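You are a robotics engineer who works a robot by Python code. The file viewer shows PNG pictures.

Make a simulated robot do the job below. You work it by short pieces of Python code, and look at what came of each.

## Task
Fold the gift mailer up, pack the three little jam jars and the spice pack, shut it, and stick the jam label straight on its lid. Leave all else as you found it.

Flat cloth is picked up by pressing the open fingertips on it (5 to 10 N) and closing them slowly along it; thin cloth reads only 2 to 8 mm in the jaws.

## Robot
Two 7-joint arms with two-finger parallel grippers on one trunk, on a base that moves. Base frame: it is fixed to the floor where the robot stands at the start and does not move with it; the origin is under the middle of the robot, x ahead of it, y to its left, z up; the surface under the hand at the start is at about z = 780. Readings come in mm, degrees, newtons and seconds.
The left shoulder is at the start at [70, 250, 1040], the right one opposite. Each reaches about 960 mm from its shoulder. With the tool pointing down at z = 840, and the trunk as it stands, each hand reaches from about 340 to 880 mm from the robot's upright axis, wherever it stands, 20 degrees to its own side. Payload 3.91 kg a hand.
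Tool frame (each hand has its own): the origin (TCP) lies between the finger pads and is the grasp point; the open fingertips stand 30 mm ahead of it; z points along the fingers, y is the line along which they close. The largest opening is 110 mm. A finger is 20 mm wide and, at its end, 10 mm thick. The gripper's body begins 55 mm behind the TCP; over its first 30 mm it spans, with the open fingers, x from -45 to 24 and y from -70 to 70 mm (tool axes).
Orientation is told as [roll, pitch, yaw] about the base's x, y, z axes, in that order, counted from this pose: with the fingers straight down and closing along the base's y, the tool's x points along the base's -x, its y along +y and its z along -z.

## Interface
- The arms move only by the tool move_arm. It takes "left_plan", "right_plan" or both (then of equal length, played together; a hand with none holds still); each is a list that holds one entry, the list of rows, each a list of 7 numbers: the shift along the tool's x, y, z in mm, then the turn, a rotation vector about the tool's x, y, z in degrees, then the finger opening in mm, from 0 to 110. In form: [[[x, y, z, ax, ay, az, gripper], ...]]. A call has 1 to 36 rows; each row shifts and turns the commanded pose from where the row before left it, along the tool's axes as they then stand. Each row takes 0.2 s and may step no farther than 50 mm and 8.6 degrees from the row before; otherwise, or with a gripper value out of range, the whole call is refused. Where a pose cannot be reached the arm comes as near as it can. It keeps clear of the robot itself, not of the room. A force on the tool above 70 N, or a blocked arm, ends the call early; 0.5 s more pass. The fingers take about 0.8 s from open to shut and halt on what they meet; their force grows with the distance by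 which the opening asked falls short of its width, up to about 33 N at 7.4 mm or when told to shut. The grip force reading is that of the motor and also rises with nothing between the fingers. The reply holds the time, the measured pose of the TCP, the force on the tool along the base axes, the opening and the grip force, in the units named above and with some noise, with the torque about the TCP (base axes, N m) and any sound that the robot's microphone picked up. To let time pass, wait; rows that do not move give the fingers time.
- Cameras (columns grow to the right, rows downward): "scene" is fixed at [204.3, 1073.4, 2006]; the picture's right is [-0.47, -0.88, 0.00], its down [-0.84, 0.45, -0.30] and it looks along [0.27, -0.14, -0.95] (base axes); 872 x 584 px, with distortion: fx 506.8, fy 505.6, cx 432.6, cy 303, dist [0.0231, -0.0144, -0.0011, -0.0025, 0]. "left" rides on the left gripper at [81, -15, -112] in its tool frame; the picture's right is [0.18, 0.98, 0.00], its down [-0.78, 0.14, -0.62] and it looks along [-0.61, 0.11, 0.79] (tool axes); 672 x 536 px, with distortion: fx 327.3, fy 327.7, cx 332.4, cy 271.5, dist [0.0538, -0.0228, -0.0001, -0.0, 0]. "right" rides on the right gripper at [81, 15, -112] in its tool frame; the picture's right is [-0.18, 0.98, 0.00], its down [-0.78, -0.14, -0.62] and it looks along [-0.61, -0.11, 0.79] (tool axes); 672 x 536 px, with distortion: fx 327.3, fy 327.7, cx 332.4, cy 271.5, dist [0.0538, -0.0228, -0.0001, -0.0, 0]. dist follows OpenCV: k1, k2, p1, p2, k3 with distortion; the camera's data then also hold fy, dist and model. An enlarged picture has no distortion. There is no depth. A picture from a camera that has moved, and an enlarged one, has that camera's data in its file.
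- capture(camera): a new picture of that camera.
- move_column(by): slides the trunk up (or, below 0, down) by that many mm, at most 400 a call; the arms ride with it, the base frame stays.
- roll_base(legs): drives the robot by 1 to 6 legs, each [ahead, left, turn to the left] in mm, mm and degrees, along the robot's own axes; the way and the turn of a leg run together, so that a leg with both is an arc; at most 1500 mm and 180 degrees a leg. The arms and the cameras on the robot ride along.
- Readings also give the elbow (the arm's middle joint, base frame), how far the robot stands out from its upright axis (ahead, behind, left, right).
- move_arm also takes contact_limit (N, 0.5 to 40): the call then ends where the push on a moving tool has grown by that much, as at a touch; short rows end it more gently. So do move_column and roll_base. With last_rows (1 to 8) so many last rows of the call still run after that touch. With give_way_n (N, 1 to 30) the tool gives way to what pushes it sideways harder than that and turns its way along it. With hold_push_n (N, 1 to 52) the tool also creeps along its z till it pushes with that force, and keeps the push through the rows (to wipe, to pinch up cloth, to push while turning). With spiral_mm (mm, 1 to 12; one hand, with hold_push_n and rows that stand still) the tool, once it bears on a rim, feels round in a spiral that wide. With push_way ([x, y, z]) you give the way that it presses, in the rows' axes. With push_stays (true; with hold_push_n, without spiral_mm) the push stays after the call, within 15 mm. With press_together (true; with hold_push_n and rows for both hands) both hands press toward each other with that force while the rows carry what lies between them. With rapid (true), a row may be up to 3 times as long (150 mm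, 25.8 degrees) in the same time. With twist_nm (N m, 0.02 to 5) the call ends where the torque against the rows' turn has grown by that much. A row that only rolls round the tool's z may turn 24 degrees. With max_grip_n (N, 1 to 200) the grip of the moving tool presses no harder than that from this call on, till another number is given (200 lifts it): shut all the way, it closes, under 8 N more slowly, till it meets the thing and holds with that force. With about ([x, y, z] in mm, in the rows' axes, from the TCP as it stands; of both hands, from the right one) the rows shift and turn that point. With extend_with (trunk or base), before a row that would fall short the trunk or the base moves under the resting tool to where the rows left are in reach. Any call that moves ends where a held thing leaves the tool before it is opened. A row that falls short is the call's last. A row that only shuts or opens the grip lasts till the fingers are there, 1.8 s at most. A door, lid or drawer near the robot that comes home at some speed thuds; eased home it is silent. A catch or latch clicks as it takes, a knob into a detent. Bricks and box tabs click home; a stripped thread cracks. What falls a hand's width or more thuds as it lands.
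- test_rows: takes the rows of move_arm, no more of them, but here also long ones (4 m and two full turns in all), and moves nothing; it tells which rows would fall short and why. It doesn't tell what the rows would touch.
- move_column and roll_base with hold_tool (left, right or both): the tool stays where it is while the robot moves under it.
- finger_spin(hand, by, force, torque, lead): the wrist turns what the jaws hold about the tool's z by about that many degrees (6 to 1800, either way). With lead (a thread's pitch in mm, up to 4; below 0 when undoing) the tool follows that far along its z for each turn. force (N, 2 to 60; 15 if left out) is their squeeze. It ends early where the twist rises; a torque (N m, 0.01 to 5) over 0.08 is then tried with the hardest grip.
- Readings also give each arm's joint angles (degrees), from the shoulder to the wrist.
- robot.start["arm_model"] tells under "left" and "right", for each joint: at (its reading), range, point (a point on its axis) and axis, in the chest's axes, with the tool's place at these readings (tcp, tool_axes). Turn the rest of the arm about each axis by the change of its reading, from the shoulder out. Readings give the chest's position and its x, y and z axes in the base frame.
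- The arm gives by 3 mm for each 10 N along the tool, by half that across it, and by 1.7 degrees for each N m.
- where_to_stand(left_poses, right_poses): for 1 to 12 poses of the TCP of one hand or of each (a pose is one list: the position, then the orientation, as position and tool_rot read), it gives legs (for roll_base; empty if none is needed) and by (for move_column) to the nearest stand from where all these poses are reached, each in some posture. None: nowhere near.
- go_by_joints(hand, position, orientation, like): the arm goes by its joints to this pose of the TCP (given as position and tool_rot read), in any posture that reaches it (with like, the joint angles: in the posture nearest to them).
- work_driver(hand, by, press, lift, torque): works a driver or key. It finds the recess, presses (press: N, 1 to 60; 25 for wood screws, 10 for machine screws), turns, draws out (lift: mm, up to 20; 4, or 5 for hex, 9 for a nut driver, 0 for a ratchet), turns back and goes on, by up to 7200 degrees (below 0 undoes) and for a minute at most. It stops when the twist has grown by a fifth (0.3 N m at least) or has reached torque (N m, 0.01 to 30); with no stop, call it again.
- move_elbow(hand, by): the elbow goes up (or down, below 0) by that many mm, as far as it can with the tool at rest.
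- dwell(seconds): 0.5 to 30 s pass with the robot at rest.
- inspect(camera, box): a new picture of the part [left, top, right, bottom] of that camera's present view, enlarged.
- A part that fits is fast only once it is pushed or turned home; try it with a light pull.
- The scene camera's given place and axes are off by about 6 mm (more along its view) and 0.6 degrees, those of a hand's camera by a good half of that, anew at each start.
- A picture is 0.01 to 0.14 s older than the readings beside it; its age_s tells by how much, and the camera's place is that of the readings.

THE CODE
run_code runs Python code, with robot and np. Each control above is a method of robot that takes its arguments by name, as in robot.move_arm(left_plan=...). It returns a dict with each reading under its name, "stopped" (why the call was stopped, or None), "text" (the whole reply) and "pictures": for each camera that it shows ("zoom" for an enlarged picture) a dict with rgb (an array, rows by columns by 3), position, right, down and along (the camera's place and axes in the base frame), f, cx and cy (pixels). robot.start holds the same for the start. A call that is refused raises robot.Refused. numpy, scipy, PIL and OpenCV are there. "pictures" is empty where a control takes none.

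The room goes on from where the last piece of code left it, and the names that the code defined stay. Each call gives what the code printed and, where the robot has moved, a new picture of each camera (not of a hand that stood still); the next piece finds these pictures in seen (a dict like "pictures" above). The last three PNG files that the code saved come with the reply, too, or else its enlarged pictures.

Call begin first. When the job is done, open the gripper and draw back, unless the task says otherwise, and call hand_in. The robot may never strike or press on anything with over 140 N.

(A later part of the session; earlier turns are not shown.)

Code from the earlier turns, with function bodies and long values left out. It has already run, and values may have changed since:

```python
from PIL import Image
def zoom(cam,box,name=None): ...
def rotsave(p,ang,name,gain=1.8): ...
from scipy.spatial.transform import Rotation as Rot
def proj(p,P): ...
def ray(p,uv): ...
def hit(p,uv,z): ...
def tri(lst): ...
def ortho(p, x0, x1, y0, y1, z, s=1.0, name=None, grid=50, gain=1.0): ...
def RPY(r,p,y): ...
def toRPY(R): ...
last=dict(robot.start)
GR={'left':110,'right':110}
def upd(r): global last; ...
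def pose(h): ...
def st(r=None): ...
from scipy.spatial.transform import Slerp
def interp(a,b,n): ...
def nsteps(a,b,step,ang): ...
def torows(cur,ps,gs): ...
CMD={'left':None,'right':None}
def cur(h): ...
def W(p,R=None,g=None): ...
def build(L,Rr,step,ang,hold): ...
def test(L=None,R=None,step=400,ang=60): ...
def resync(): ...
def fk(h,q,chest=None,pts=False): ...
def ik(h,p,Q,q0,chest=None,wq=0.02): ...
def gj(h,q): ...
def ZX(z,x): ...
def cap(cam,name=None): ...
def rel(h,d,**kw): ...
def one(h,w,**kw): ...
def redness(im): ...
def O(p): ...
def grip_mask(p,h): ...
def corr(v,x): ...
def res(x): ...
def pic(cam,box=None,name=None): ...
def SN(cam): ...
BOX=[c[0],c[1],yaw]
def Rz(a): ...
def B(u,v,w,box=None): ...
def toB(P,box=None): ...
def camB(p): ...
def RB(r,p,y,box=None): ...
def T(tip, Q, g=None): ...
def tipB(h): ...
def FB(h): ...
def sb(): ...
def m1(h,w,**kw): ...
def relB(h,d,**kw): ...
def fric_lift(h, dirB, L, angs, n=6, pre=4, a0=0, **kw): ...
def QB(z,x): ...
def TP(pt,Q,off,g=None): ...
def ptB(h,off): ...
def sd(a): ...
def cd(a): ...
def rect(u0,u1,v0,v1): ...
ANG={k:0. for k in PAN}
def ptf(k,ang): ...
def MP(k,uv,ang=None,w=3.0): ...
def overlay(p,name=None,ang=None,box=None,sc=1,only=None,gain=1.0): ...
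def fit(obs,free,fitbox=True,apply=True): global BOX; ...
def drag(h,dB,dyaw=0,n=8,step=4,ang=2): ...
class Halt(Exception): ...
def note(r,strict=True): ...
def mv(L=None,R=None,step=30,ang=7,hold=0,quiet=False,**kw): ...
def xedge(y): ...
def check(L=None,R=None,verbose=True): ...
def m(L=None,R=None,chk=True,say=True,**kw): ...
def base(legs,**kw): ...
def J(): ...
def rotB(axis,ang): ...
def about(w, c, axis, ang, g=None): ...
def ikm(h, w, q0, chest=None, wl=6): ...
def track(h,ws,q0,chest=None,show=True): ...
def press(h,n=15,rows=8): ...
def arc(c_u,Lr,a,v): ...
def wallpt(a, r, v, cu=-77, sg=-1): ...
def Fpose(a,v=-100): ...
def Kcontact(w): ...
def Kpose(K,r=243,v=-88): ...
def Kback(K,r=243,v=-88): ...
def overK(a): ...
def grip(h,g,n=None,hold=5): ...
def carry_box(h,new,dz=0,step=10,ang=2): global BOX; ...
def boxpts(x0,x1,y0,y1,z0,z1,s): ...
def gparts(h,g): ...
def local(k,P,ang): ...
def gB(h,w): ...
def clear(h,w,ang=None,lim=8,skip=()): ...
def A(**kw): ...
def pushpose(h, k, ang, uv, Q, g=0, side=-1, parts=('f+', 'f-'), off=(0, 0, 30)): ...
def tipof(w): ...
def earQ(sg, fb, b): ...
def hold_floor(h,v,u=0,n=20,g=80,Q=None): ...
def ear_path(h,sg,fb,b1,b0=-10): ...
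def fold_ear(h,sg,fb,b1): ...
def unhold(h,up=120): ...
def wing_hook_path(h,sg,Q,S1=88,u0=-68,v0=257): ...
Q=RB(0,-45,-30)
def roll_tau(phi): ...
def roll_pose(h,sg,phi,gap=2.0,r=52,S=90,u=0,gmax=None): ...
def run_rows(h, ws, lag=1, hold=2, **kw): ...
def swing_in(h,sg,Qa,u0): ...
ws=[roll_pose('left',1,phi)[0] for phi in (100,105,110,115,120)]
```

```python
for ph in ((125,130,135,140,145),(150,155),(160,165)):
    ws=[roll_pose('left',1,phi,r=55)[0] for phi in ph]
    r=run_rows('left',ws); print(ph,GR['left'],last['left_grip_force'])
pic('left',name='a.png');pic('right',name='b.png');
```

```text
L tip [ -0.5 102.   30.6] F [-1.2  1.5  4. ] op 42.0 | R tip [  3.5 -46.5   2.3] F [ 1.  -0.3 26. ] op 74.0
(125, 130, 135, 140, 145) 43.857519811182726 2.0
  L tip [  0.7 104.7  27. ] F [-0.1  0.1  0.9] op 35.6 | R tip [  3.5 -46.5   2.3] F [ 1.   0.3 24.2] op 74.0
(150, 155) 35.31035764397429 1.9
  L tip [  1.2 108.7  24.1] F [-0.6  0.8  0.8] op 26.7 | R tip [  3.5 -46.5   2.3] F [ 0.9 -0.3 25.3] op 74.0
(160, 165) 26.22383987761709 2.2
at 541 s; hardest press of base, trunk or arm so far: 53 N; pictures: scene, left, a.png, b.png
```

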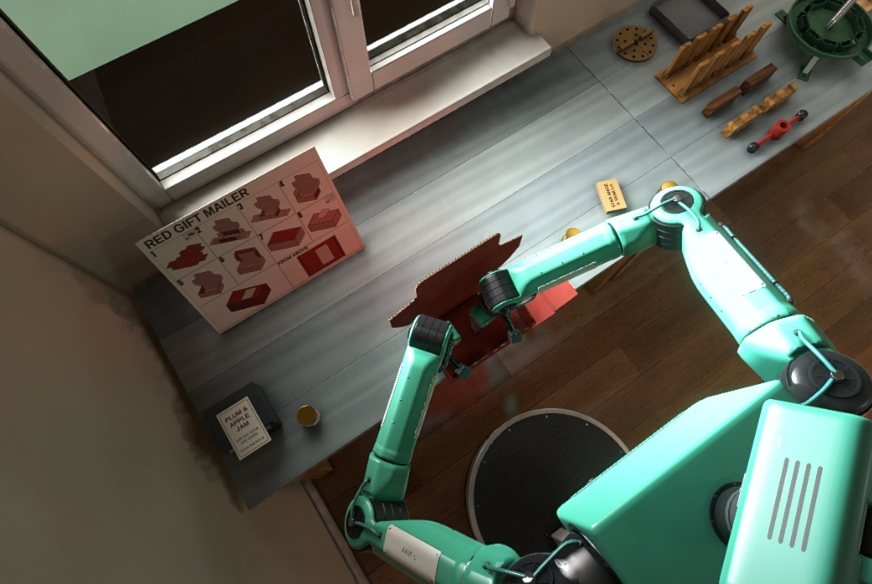

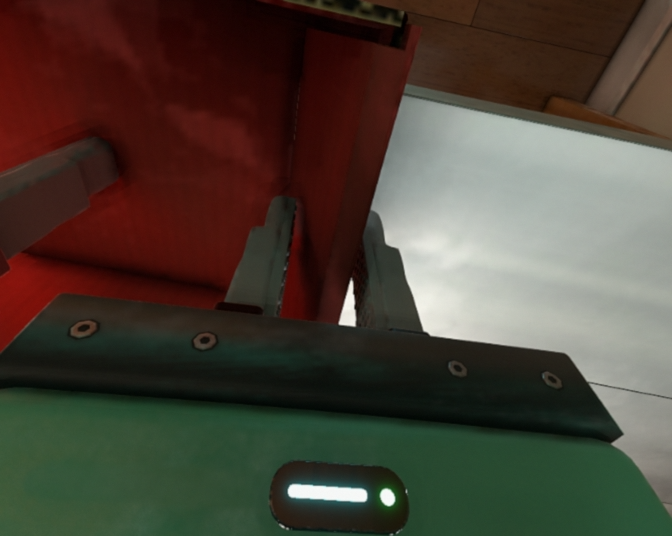

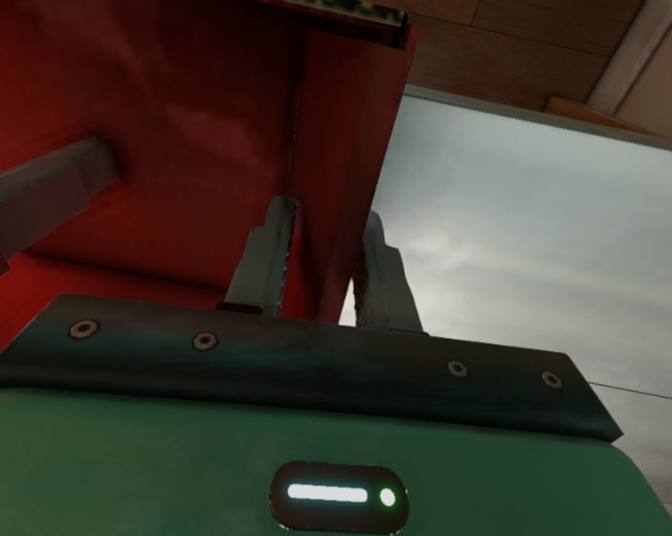

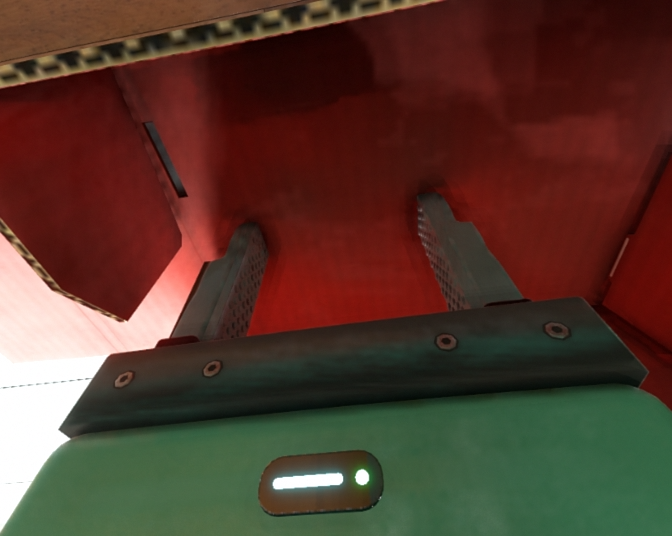

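```python
def squeeze(h,sg,gl,zt=20):
    for g in gl:
        p,Q=cur(h); t=toB(p+30*Q[:,2]); dg=GR[h]-g
        tau=float(np.interp(g,[12,26],[0,5])); Q2=RB(-sg*tau,0,0)
        fv=FB(h)[1]
        t2=t+[0,sg*min(dg,max(0,GR[h]-9))/2+np.clip(fv*0.12,-1,1),0]; t2[2]+=np.clip(zt-tipB(h)[2],-1.5,1.5)
        r=run_rows(h,[T(t2,Q2,g)],hold=3); print('   g',g,'read',last[h+'_opening'],'grip',last[h+'_grip_force'])
squeeze('left',1,[22.5,19,15.5,12])
pic('left',name='a.png');
```

```text
L tip [  1.4 109.2  24.2] F [-0.6 -2.1  2.6] op 25.1 | R tip [  3.5 -46.5   2.3] F [ 1.   0.8 24.4] op 74.0
   g 22.5 read 25.1 grip 11.9
  L tip [  1.5 110.3  23.5] F [-2.8 -2.8  8. ] op 24.3 | R tip [  3.4 -46.5   2.3] F [ 1.4  1.8 24.4] op 74.0
   g 19 read 24.3 grip 18.5
  L tip [  1.4 110.4  23.6] F [-2.5 -5.7 12.6] op 23.6 | R tip [  3.4 -46.4   2.3] F [ 0.1  3.1 24.9] op 74.0
   g 15.5 read 23.6 grip 31.4
  L tip [  1.  110.9  25. ] F [-3.5 -4.1 13.1] op 23.4 | R tip [  3.4 -46.4   2.3] F [ 1.8  1.4 24.1] op 74.0
   g 12 read 23.4 grip 30.7
at 546 s; hardest press of base, trunk or arm so far: 53 N; pictures: scene, left, a.png
```

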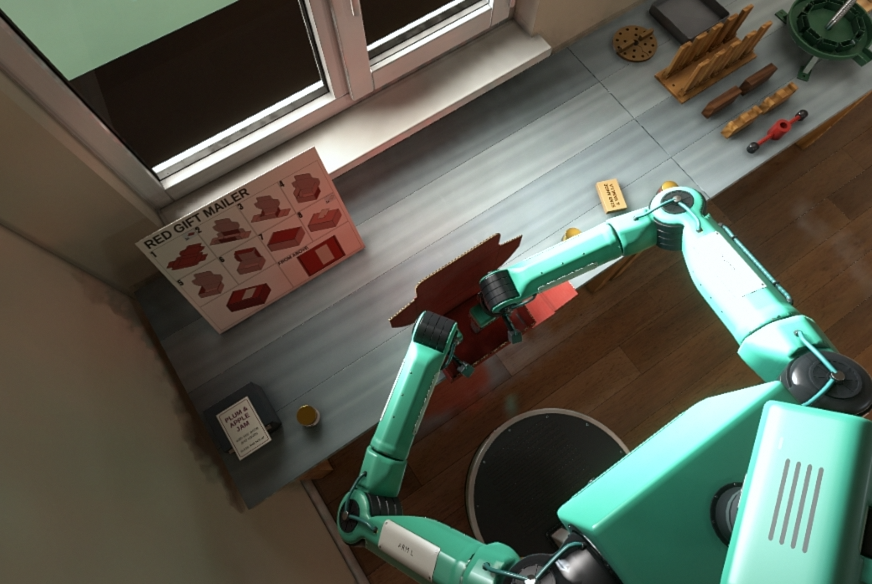

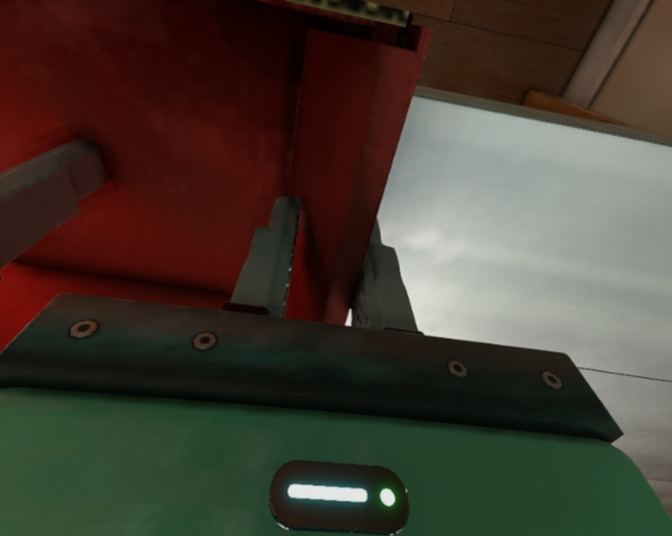

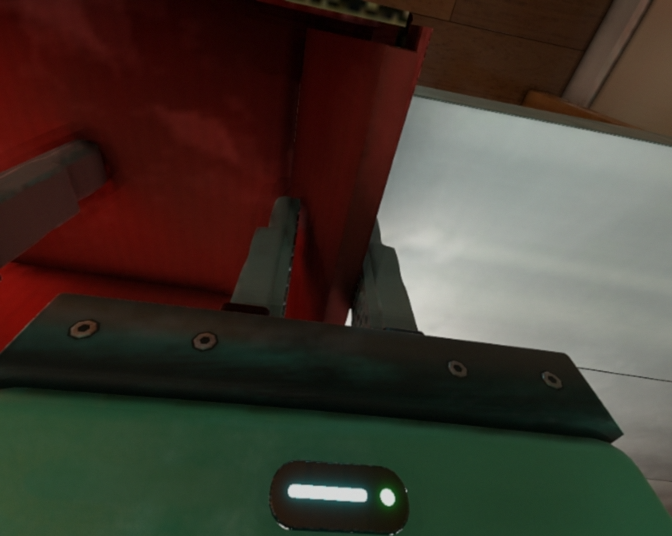

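```python
relB('left',[0,-0.5,4],step=1,hold=3,chk=False); print(last['left_opening'],last['left_grip_force'])
def bright(p,name,gain=2.5,gam=0.7):
    Image.fromarray((255*np.clip(p['rgb']/255.*gain,0,1)**gam).astype(np.uint8)).save(name)
bright(pic('left',[260,0,460,160]),'a.png',2)
bright(pic('right',[540,130,672,330]),'b.png',2)
bright(pic('scene',[405,300,495,385]),'c.png',1.5)
```

```text
L tip [  1.  111.1  25.1] F [ 2.1 -7.2  6.3] op 23.2 | R tip [  3.4 -46.4   2.3] F [ 1.3  2.9 23.6] op 74.0
23.2 29.9
at 548 s; hardest press of base, trunk or arm so far: 53 N; pictures: scene, a.png, b.png, c.png
```

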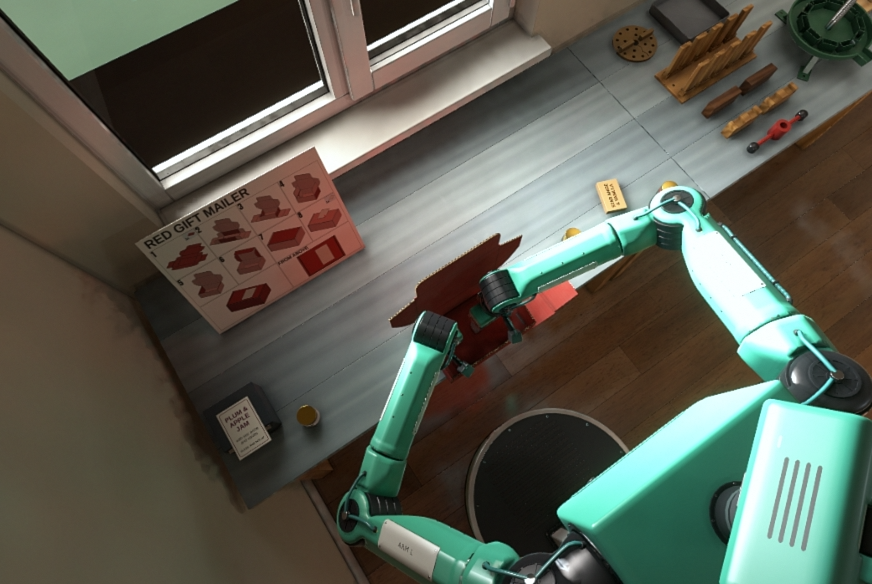

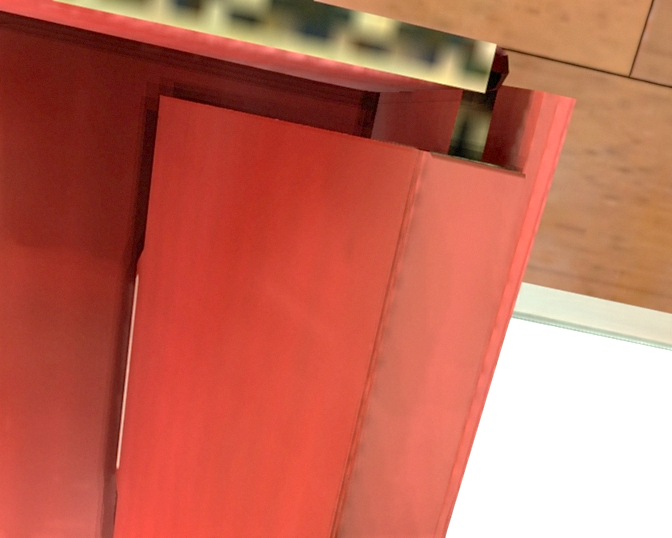

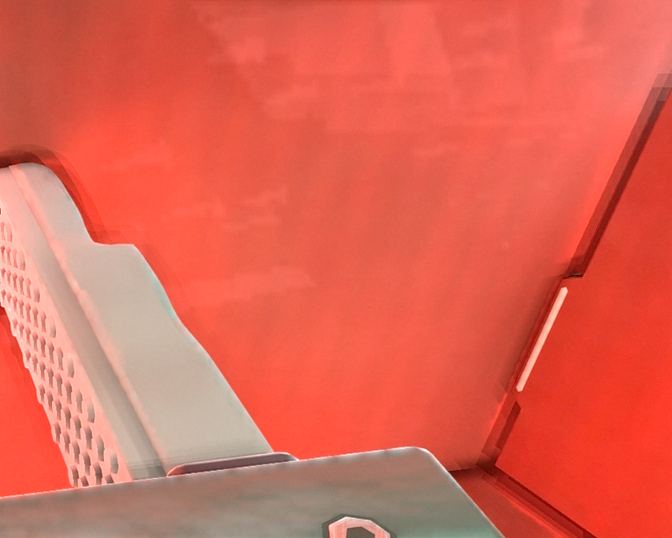

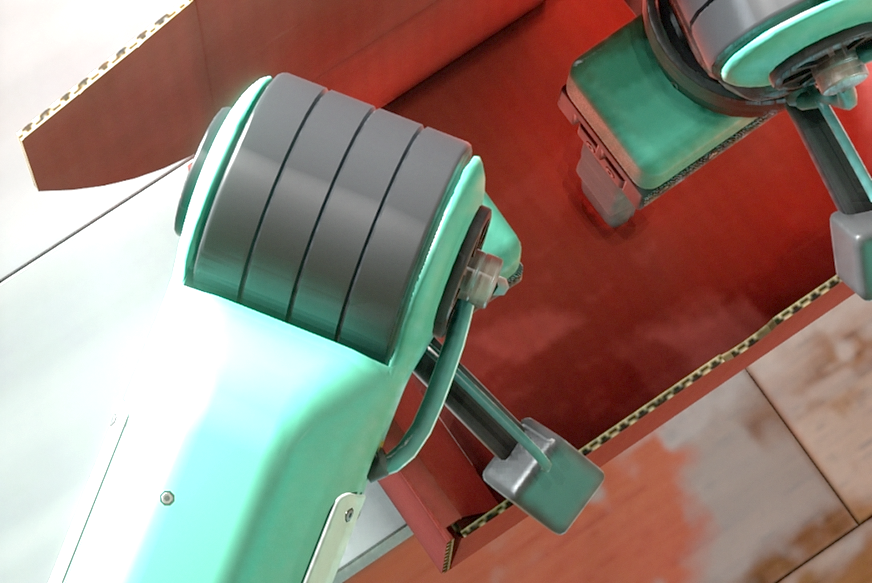

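```python
def nudge(h,sg,dv=0,dw=0,dtau=0,g=None,hold=3,centre=True):
    p,Q=cur(h); t=toB(p+30*Q[:,2]); F=FB(h)
    Q2=rotB([1,0,0],-sg*dtau)@Q
    t2=t+[np.clip(F[0]*0.1,-1,1) if centre else 0,dv+(np.clip(F[1]*0.12,-1,1) if centre else 0),dw]
    r=mv(**{'L' if h=='left' else 'R':[T(t2,Q2,g)]},step=1.5,ang=1.5,hold=hold,quiet=True); note(r)
    print('tip',tipB(h),'F',FB(h),'op',last[h+'_opening'],'grip',last[h+'_grip_force'],'tau %.1f'%(-sg*toRPY(Rz(BOX[2]).T@pose(h)[1])[0]),'other F',FB('right' if h=='left' else 'left'))
    return r
nudge('left',1,dw=2.5)
nudge('left',1,dw=1,dtau=3)
nudge('left',1,dw=1,dtau=3)
nudge('left',1,dw=0.5,dtau=2)
```

```text
tip [  0.9 111.2  25.2] F [ 0.5 -4.3  2.5] op 23.1 grip 30.2 tau 1.8 other F [ 0.3  2.1 24.7]
tip [  1.2 113.7  26.2] F [-1.8 -0.6  0.4] op 17.7 grip 24.9 tau 3.6 other F [ 0.7  0.4 25.6]
tip [  1.3 116.   26.8] F [ 0.9  1.7 -1.5] op 15.0 grip 12.0 tau 6.0 other F [-1.  -0.1 24.4]
tip [  0.3 117.4  27.4] F [ 2.3  0.8 -1.1] op 15.1 grip 12.5 tau 7.5 other F [-0.5  1.1 25.9]
at 552 s; hardest press of base, trunk or arm so far: 53 N; pictures: scene, left
```

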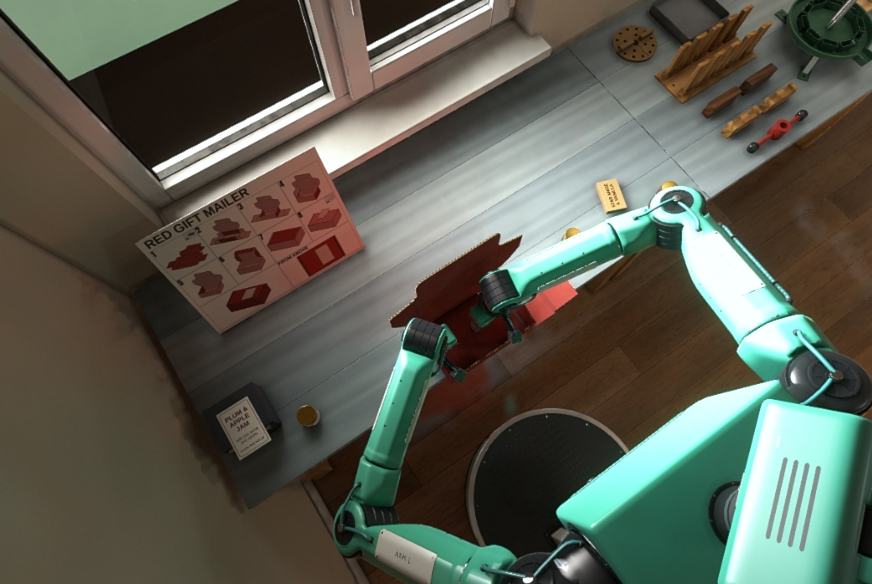

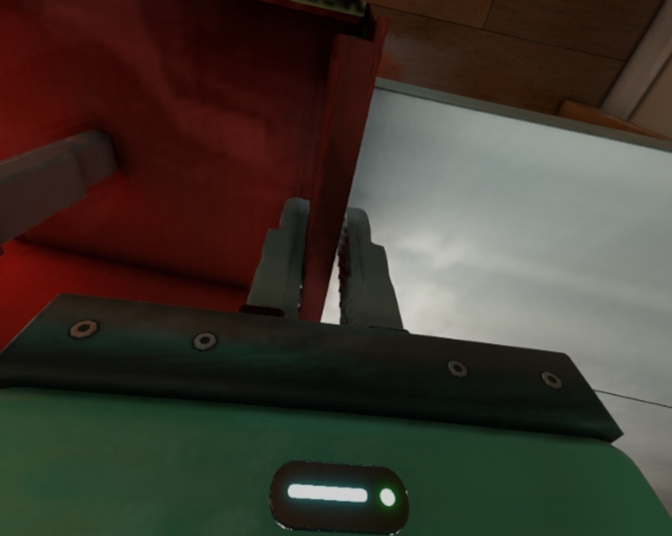

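```python
nudge('left',1,dw=0.3,dtau=-3,g=8)
nudge('left',1,dw=0.3,dtau=-2.5)
nudge('left',1,dw=0,dtau=-2,g=0)
nudge('left',1)
bright(pic('left',[260,0,460,160]),'a.png',2)
bright(pic('right',[540,130,672,330]),'b.png',2)
```

```text
tip [  0.7 115.3  27.2] F [-0.9  4.2 -1.9] op 14.4 grip 32.4 tau 5.5 other F [ 0.7 -0.8 25.1]
tip [  1.  115.5  27.2] F [-1.   3.2 -0.9] op 13.4 grip 19.7 tau 3.0 other F [ 0.1 -0.9 25.4]
tip [  1.1 117.3  27.3] F [-1.9  8.2 -0.5] op 9.2 grip 32.5 tau 0.4 other F [-0.6 -2.  25.5]
tip [  1.2 118.8  26.2] F [-0.3  7.1 -1.5] op 8.5 grip 32.2 tau 0.2 other F [ 0.7 -2.3 25.3]
at 556 s; hardest press of base, trunk or arm so far: 53 N; pictures: scene, left, a.png, b.png
```

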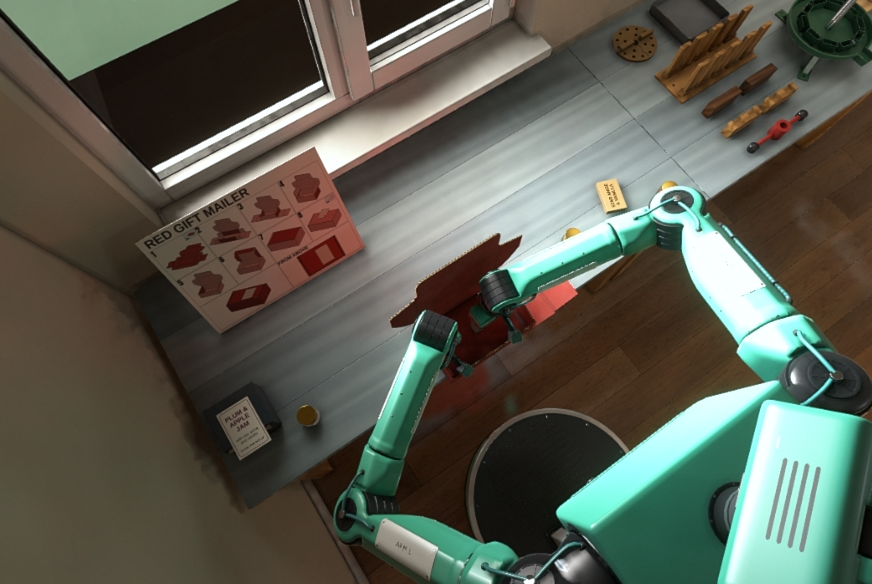

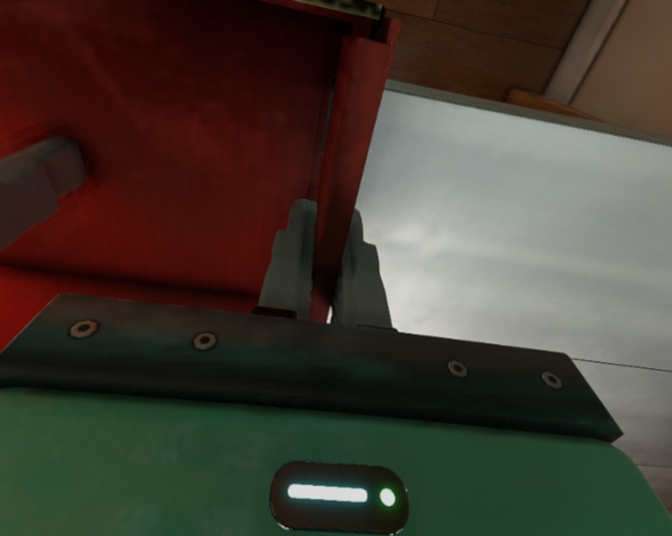

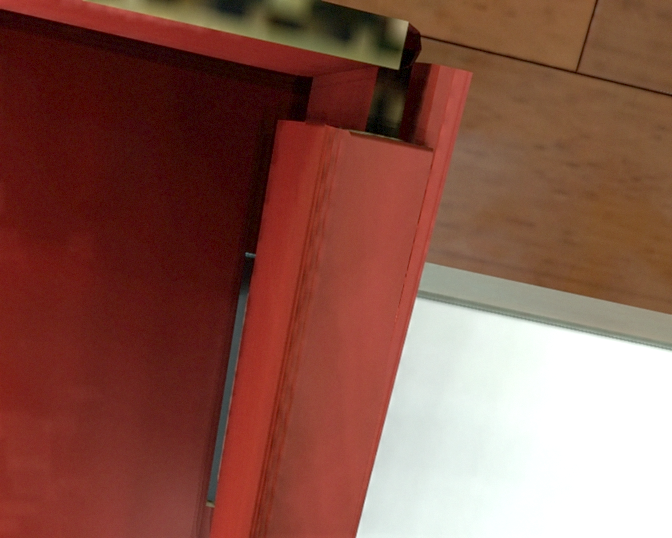

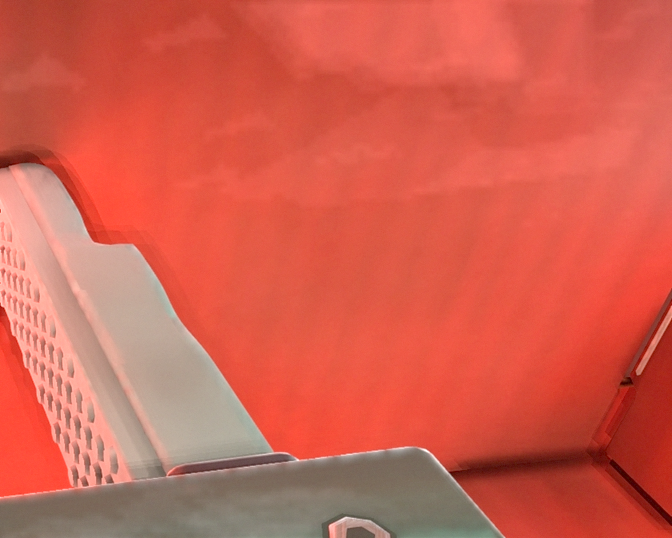

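```python
r=nudge('left',1,dw=-2);
r=nudge('left',1,dw=-2);
r=nudge('left',1,dw=-1.5);print(r['text'])
bright(pic('left',[260,0,460,160]),'a.png',2)
bright(pic('right',[600,190,672,320]),'b.png',2)
```

```text
tip [  1.3 118.9  26.2] F [1.3 2.7 2.7] op 8.5 grip 32.6 tau 0.2 other F [ 0.7  0.1 26.3]
tip [  1.3 118.9  26.2] F [-1.1  2.   9.7] op 8.5 grip 32.2 tau 0.2 other F [ 0.1 -0.1 25.1]
tip [  1.2 118.8  26.2] F [-1.3  1.6 12.7] op 8.5 grip 32.7 tau 0.3 other F [ 1.   0.9 24.8]
t: 559.7
left_position: [429.4, 947.6, 837.2]
left_tool_rot: [-0.3, -0.1, 6.0]
left_contact_force: [-1.5, 1.5, 12.7]
left_mean force: [-1.14, 1.46, 12.64]
left_moment: [0.33, 0.17, 0.02]
left_opening: 8.5
left_grip_force: 32.7
left_joint angles: [38.6, 28.7, -56.2, 103.5, -132.1, 101.0, -123.1]
left_elbow: [185.1, 1219.5, 974.7]
right_position: [448.7, 783.2, 813.3]
right_tool_rot: [0.0, -0.3, 7.1]
right_contact_force: [0.9, 1.0, 24.8]
right_mean force: [1.14, 0.66, 24.73]
right_still pressing with: 25
right_moment: [-0.13, 0.03, -0.22]
right_opening: 74.0
right_grip_force: 0.0
right_joint angles: [68.9, 21.7, -99.4, 94.8, -112.0, 75.1, -103.6]
right_elbow: [388.3, 430.3, 1104.3]
left joints allow a turn about the tool's z of: [60.0, -320.0]
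trunk travel left (down, up): [-680.0, 260.0]
robot x, y, heading: [-73.4, 767.1, 6.0]
stands out: [570.0, 290.0, 509.0, 451.0]
chest position: [-70.1, 766.2, 1243.9]
chest axes: [[0.9949, 0.1012, -0.001], [-0.1012, 0.9949, -0.0005], [0.001, 0.0006, 1.0]]
hardest press of base, trunk or arm so far: 53 N
at 560 s; hardest press of base, trunk or arm so far: 53 N; pictures: scene, a.png, b.png
```

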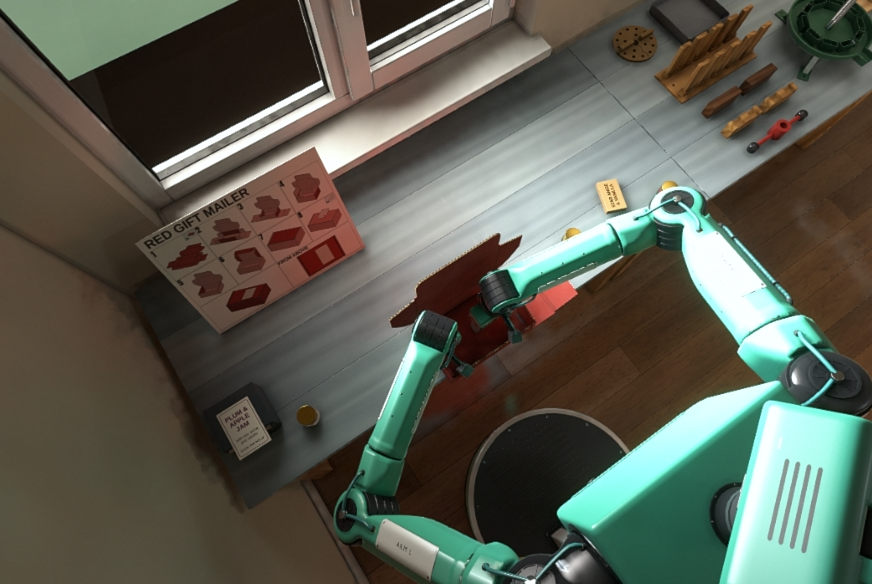

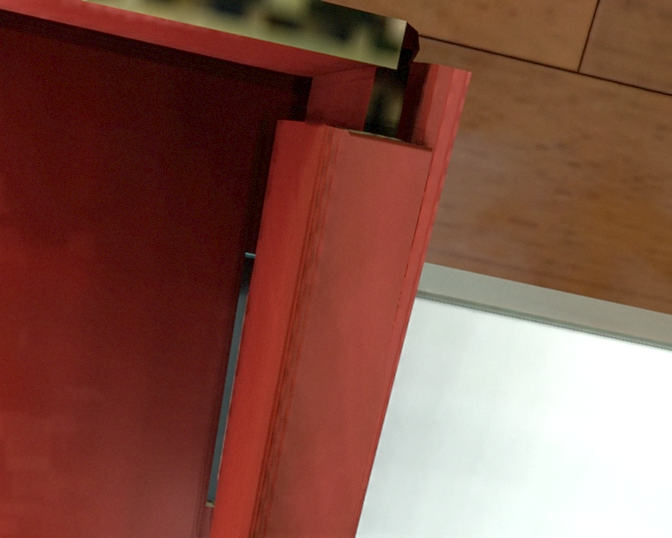

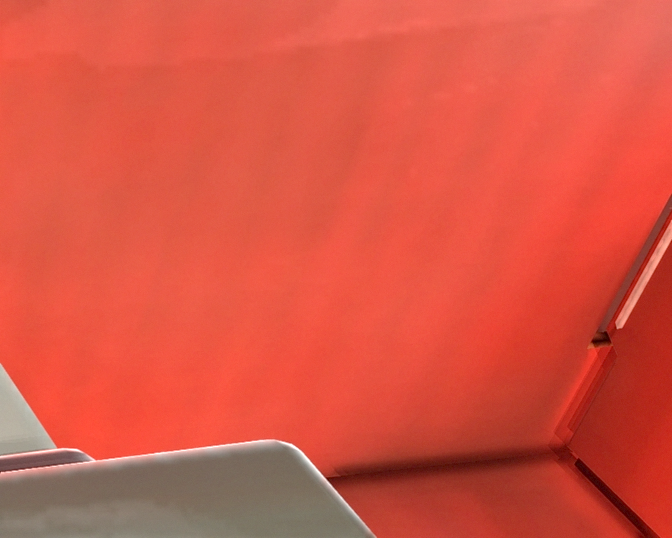

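```python
r=nudge('left',1,dw=3.5)
r=mv(L=[W(None,None,0)],hold=4,quiet=True,max_grip_n=12);note(r);print(last['left_opening'],last['left_grip_force'])
for i in range(5):
    r=nudge('left',1,dw=-2.5)
bright(pic('left',[260,0,460,160]),'a.png',2)
bright(pic('right',[600,190,672,320]),'b.png',2)
```

```text
tip [  1.3 118.9  26.2] F [-0.3 -1.3  2.6] op 8.5 grip 32.4 tau 0.3 other F [ 0.6  0.7 25.1]
9.0 14.3
tip [  1.1 118.8  26.2] F [-0.7  1.8  9.8] op 9.0 grip 14.7 tau 0.4 other F [ 1.3  0.2 25.3]
tip [  1.1 118.8  25.8] F [-2.1  1.6 13.5] op 9.2 grip 13.4 tau 0.4 other F [ 1.   0.5 24.1]
tip [  1.  117.3  26.7] F [-3.4  3.2 16.9] op 9.2 grip 13.5 tau 0.4 other F [ 0.9  0.6 24.3]
  ! heard: click, click
tip [ -0.1 117.8  25.2] F [-0.8  1.5 22.8] op 9.5 grip 13.9 tau 0.5 other F [ 1.6  0.5 23.7]
tip [  0.9 118.   21.2] F [-0.6  1.2 18.2] op 9.5 grip 13.8 tau 0.4 other F [ 1.6  1.7 24.9]
at 568 s; hardest press of base, trunk or arm so far: 53 N; pictures: scene, left, a.png, b.png
```

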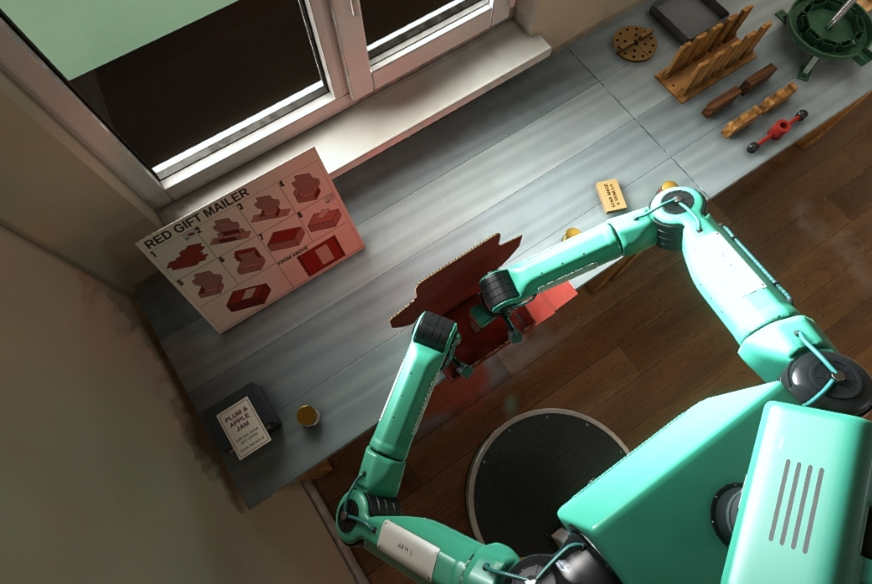

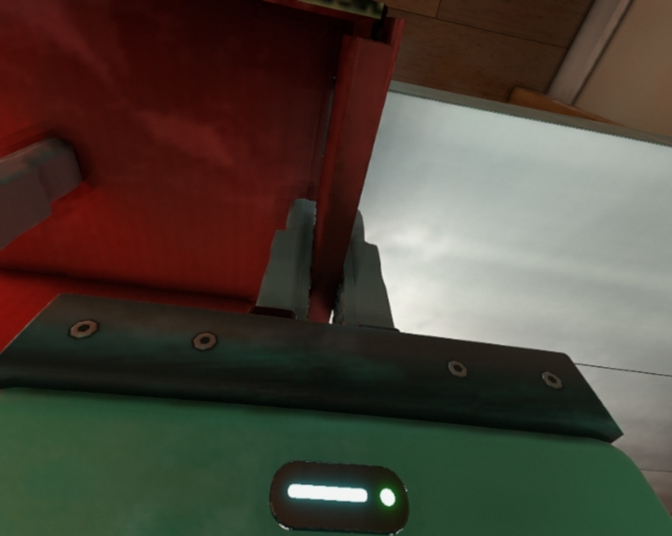

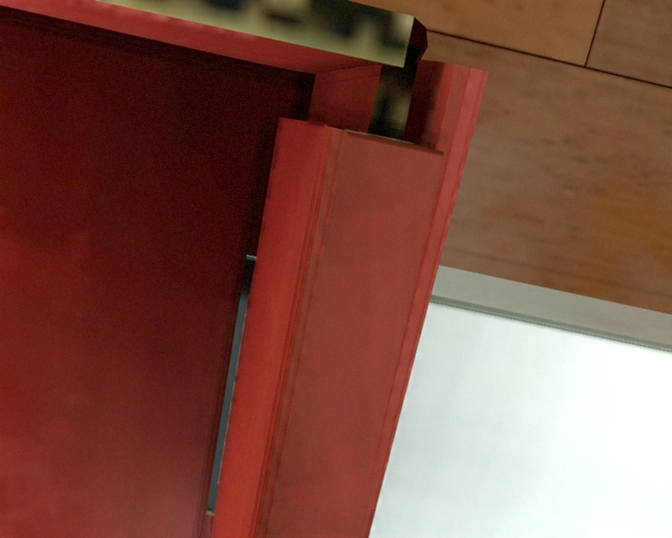

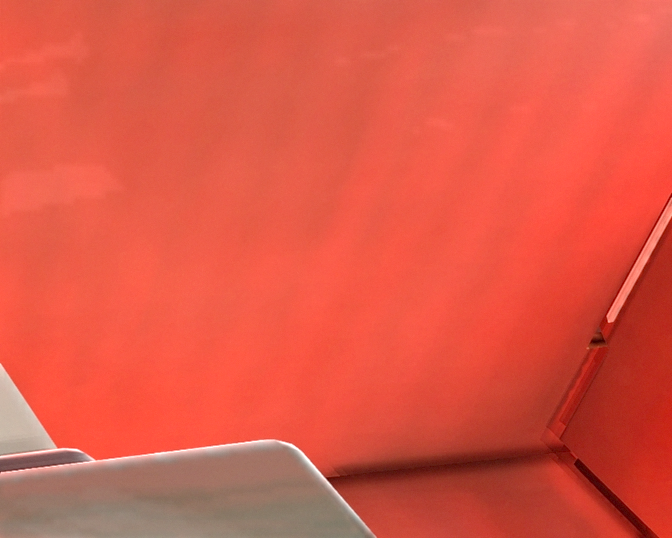

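```python
nudge('left',1,dw=-2.5);nudge('left',1,dw=-2)
nudge('left',1,dw=5)
r=mv(L=[W(None,None,40)],hold=5,quiet=True,max_grip_n=200);note(r);CMD['left']=None
relB('left',[0,0,5],hold=1)
bright(pic('right',[600,190,672,320]),'b.png',2)
m(L=[T([-5,125,110],RB(0,0,0))],step=15,hold=1)
ANG.update(Sl=90,Tl=90,Il=90,eFl=90,eKl=90)
overlay(pic('left'),'a.png',sc=2,only=['Sl','Tl','Il','F','K'],gain=1.5);
```

```text
tip [  1.9 117.9  19.6] F [-0.3  1.2 18. ] op 9.4 grip 12.9 tau 0.4 other F [ 1.5  0.2 24. ]
tip [  2.  118.2  17.8] F [ 0.3  1.  17.8] op 9.4 grip 13.2 tau 0.4 other F [ 2.7  0.8 24.5]
tip [  1.9 118.2  17.7] F [ 0.3 -3.1  6.4] op 9.3 grip 12.8 tau 0.4 other F [ 1.6  0.9 25.5]
  L tip [ -0.  118.3  20.4] F [0.5 1.1 0.3] op 40.6 | R tip [  3.4 -46.6   2.3] F [ 0.   0.2 24.8] op 74.0
  L tip [ -8.1 126.2 107.5] F [1.6 0.2 0.1] op 40.6 | R tip [  3.4 -46.6   2.3] F [-0.3 -0.2 25. ] op 74.0
at 576 s; hardest press of base, trunk or arm so far: 53 N; pictures: scene, left, b.png, a.png
```

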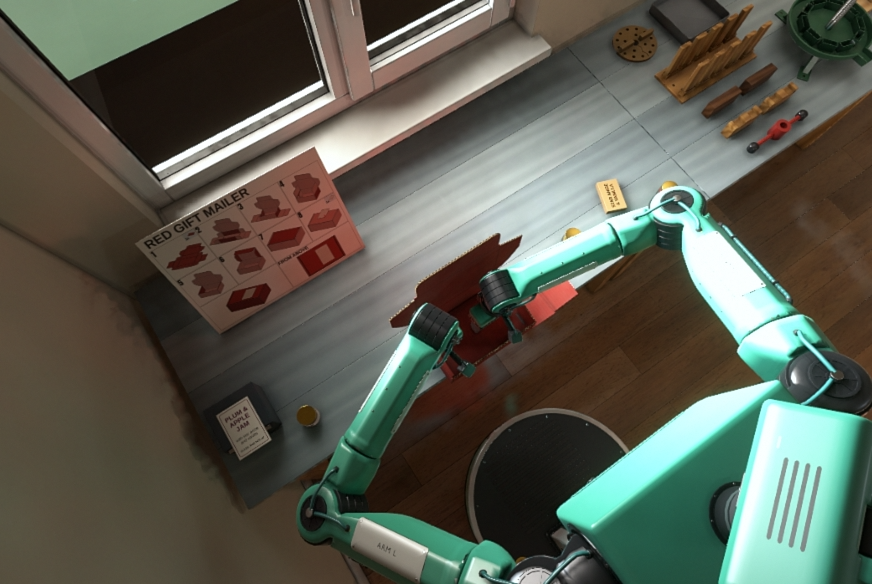

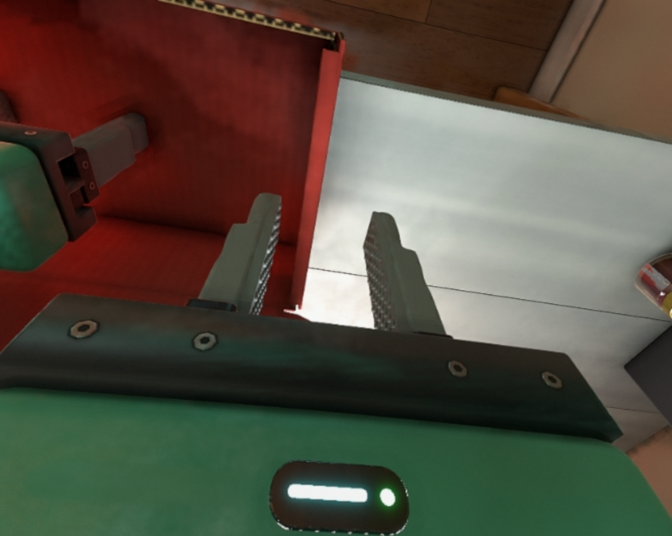

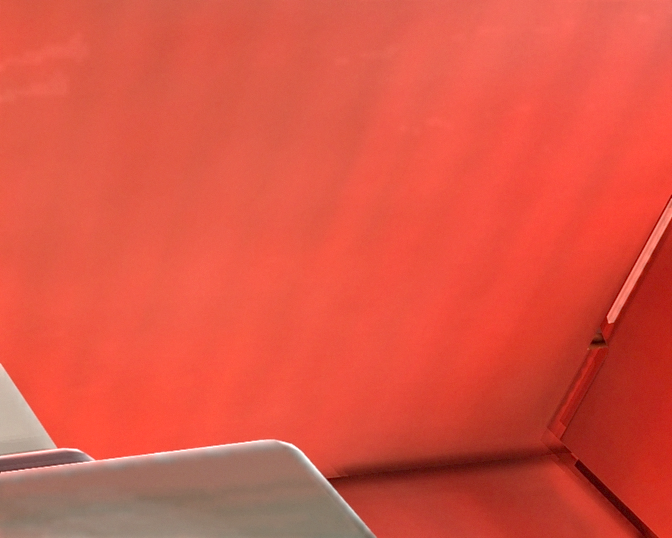

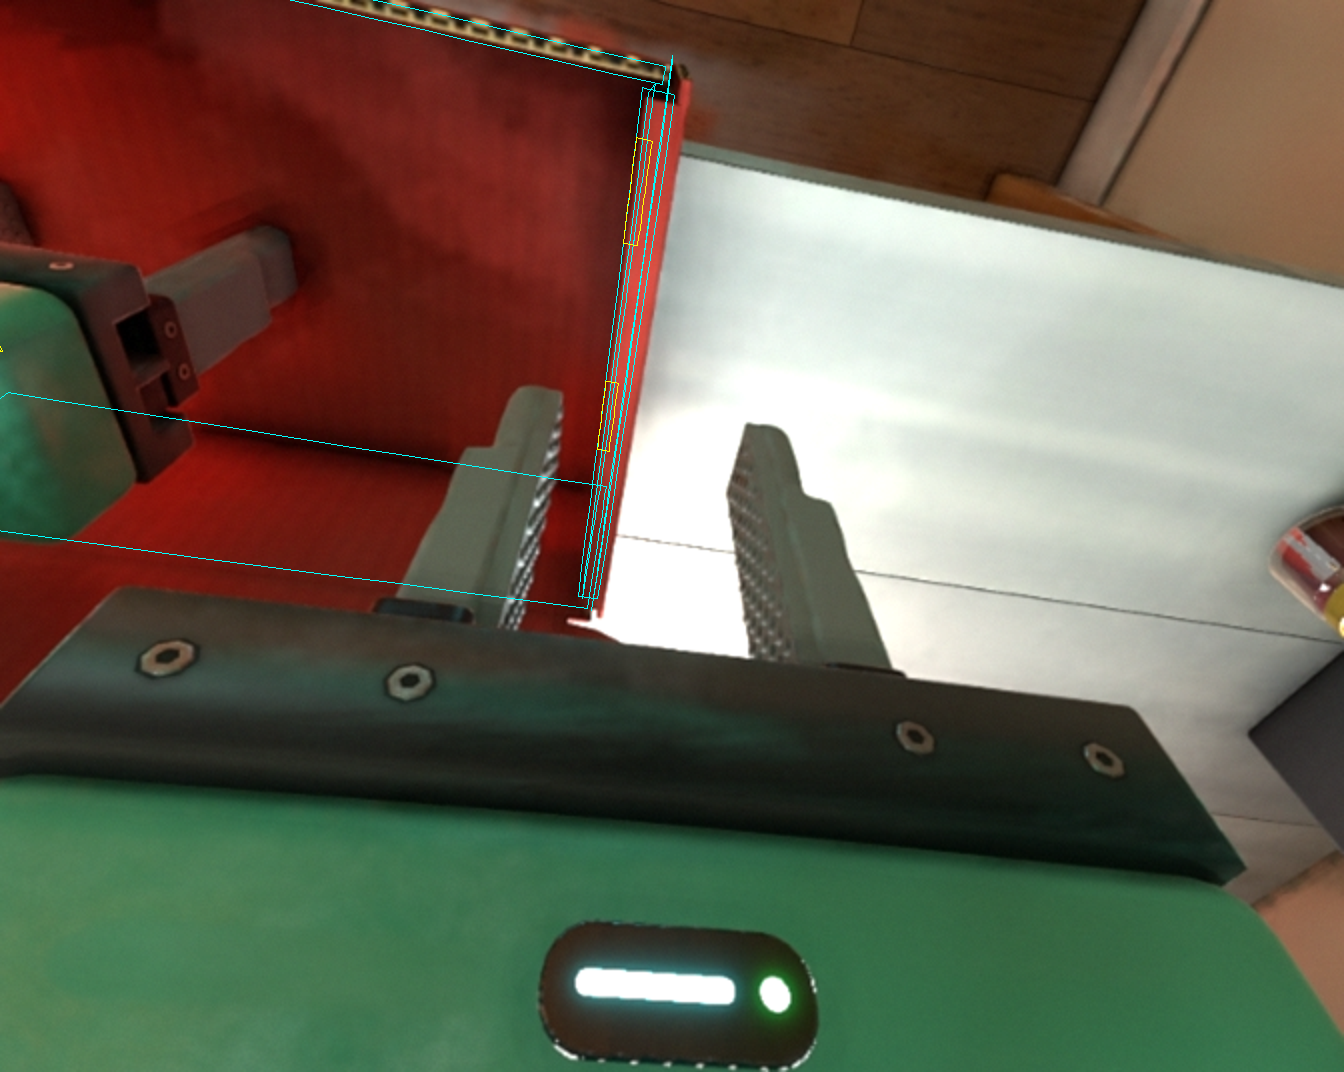

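```python
unhold('right')
m(R=[T([-20,-190,120],earQ(-1,-1,0),0)],say=False)
hold_floor('left',50,g=76,n=30)
pr=pic('right');overlay(pr,'a.png',sc=2,gain=1.3);
```

```text
L tip [-3.6 53.   0.6] F [-5.7  4.  29.7] op 76.4 | R tip [ -20.5 -192.7  119.2] F [-0.4 -0.5 -0.2] op 0.1
at 586 s; hardest press of base, trunk or arm so far: 53 N; pictures: scene, right, left, a.png
```

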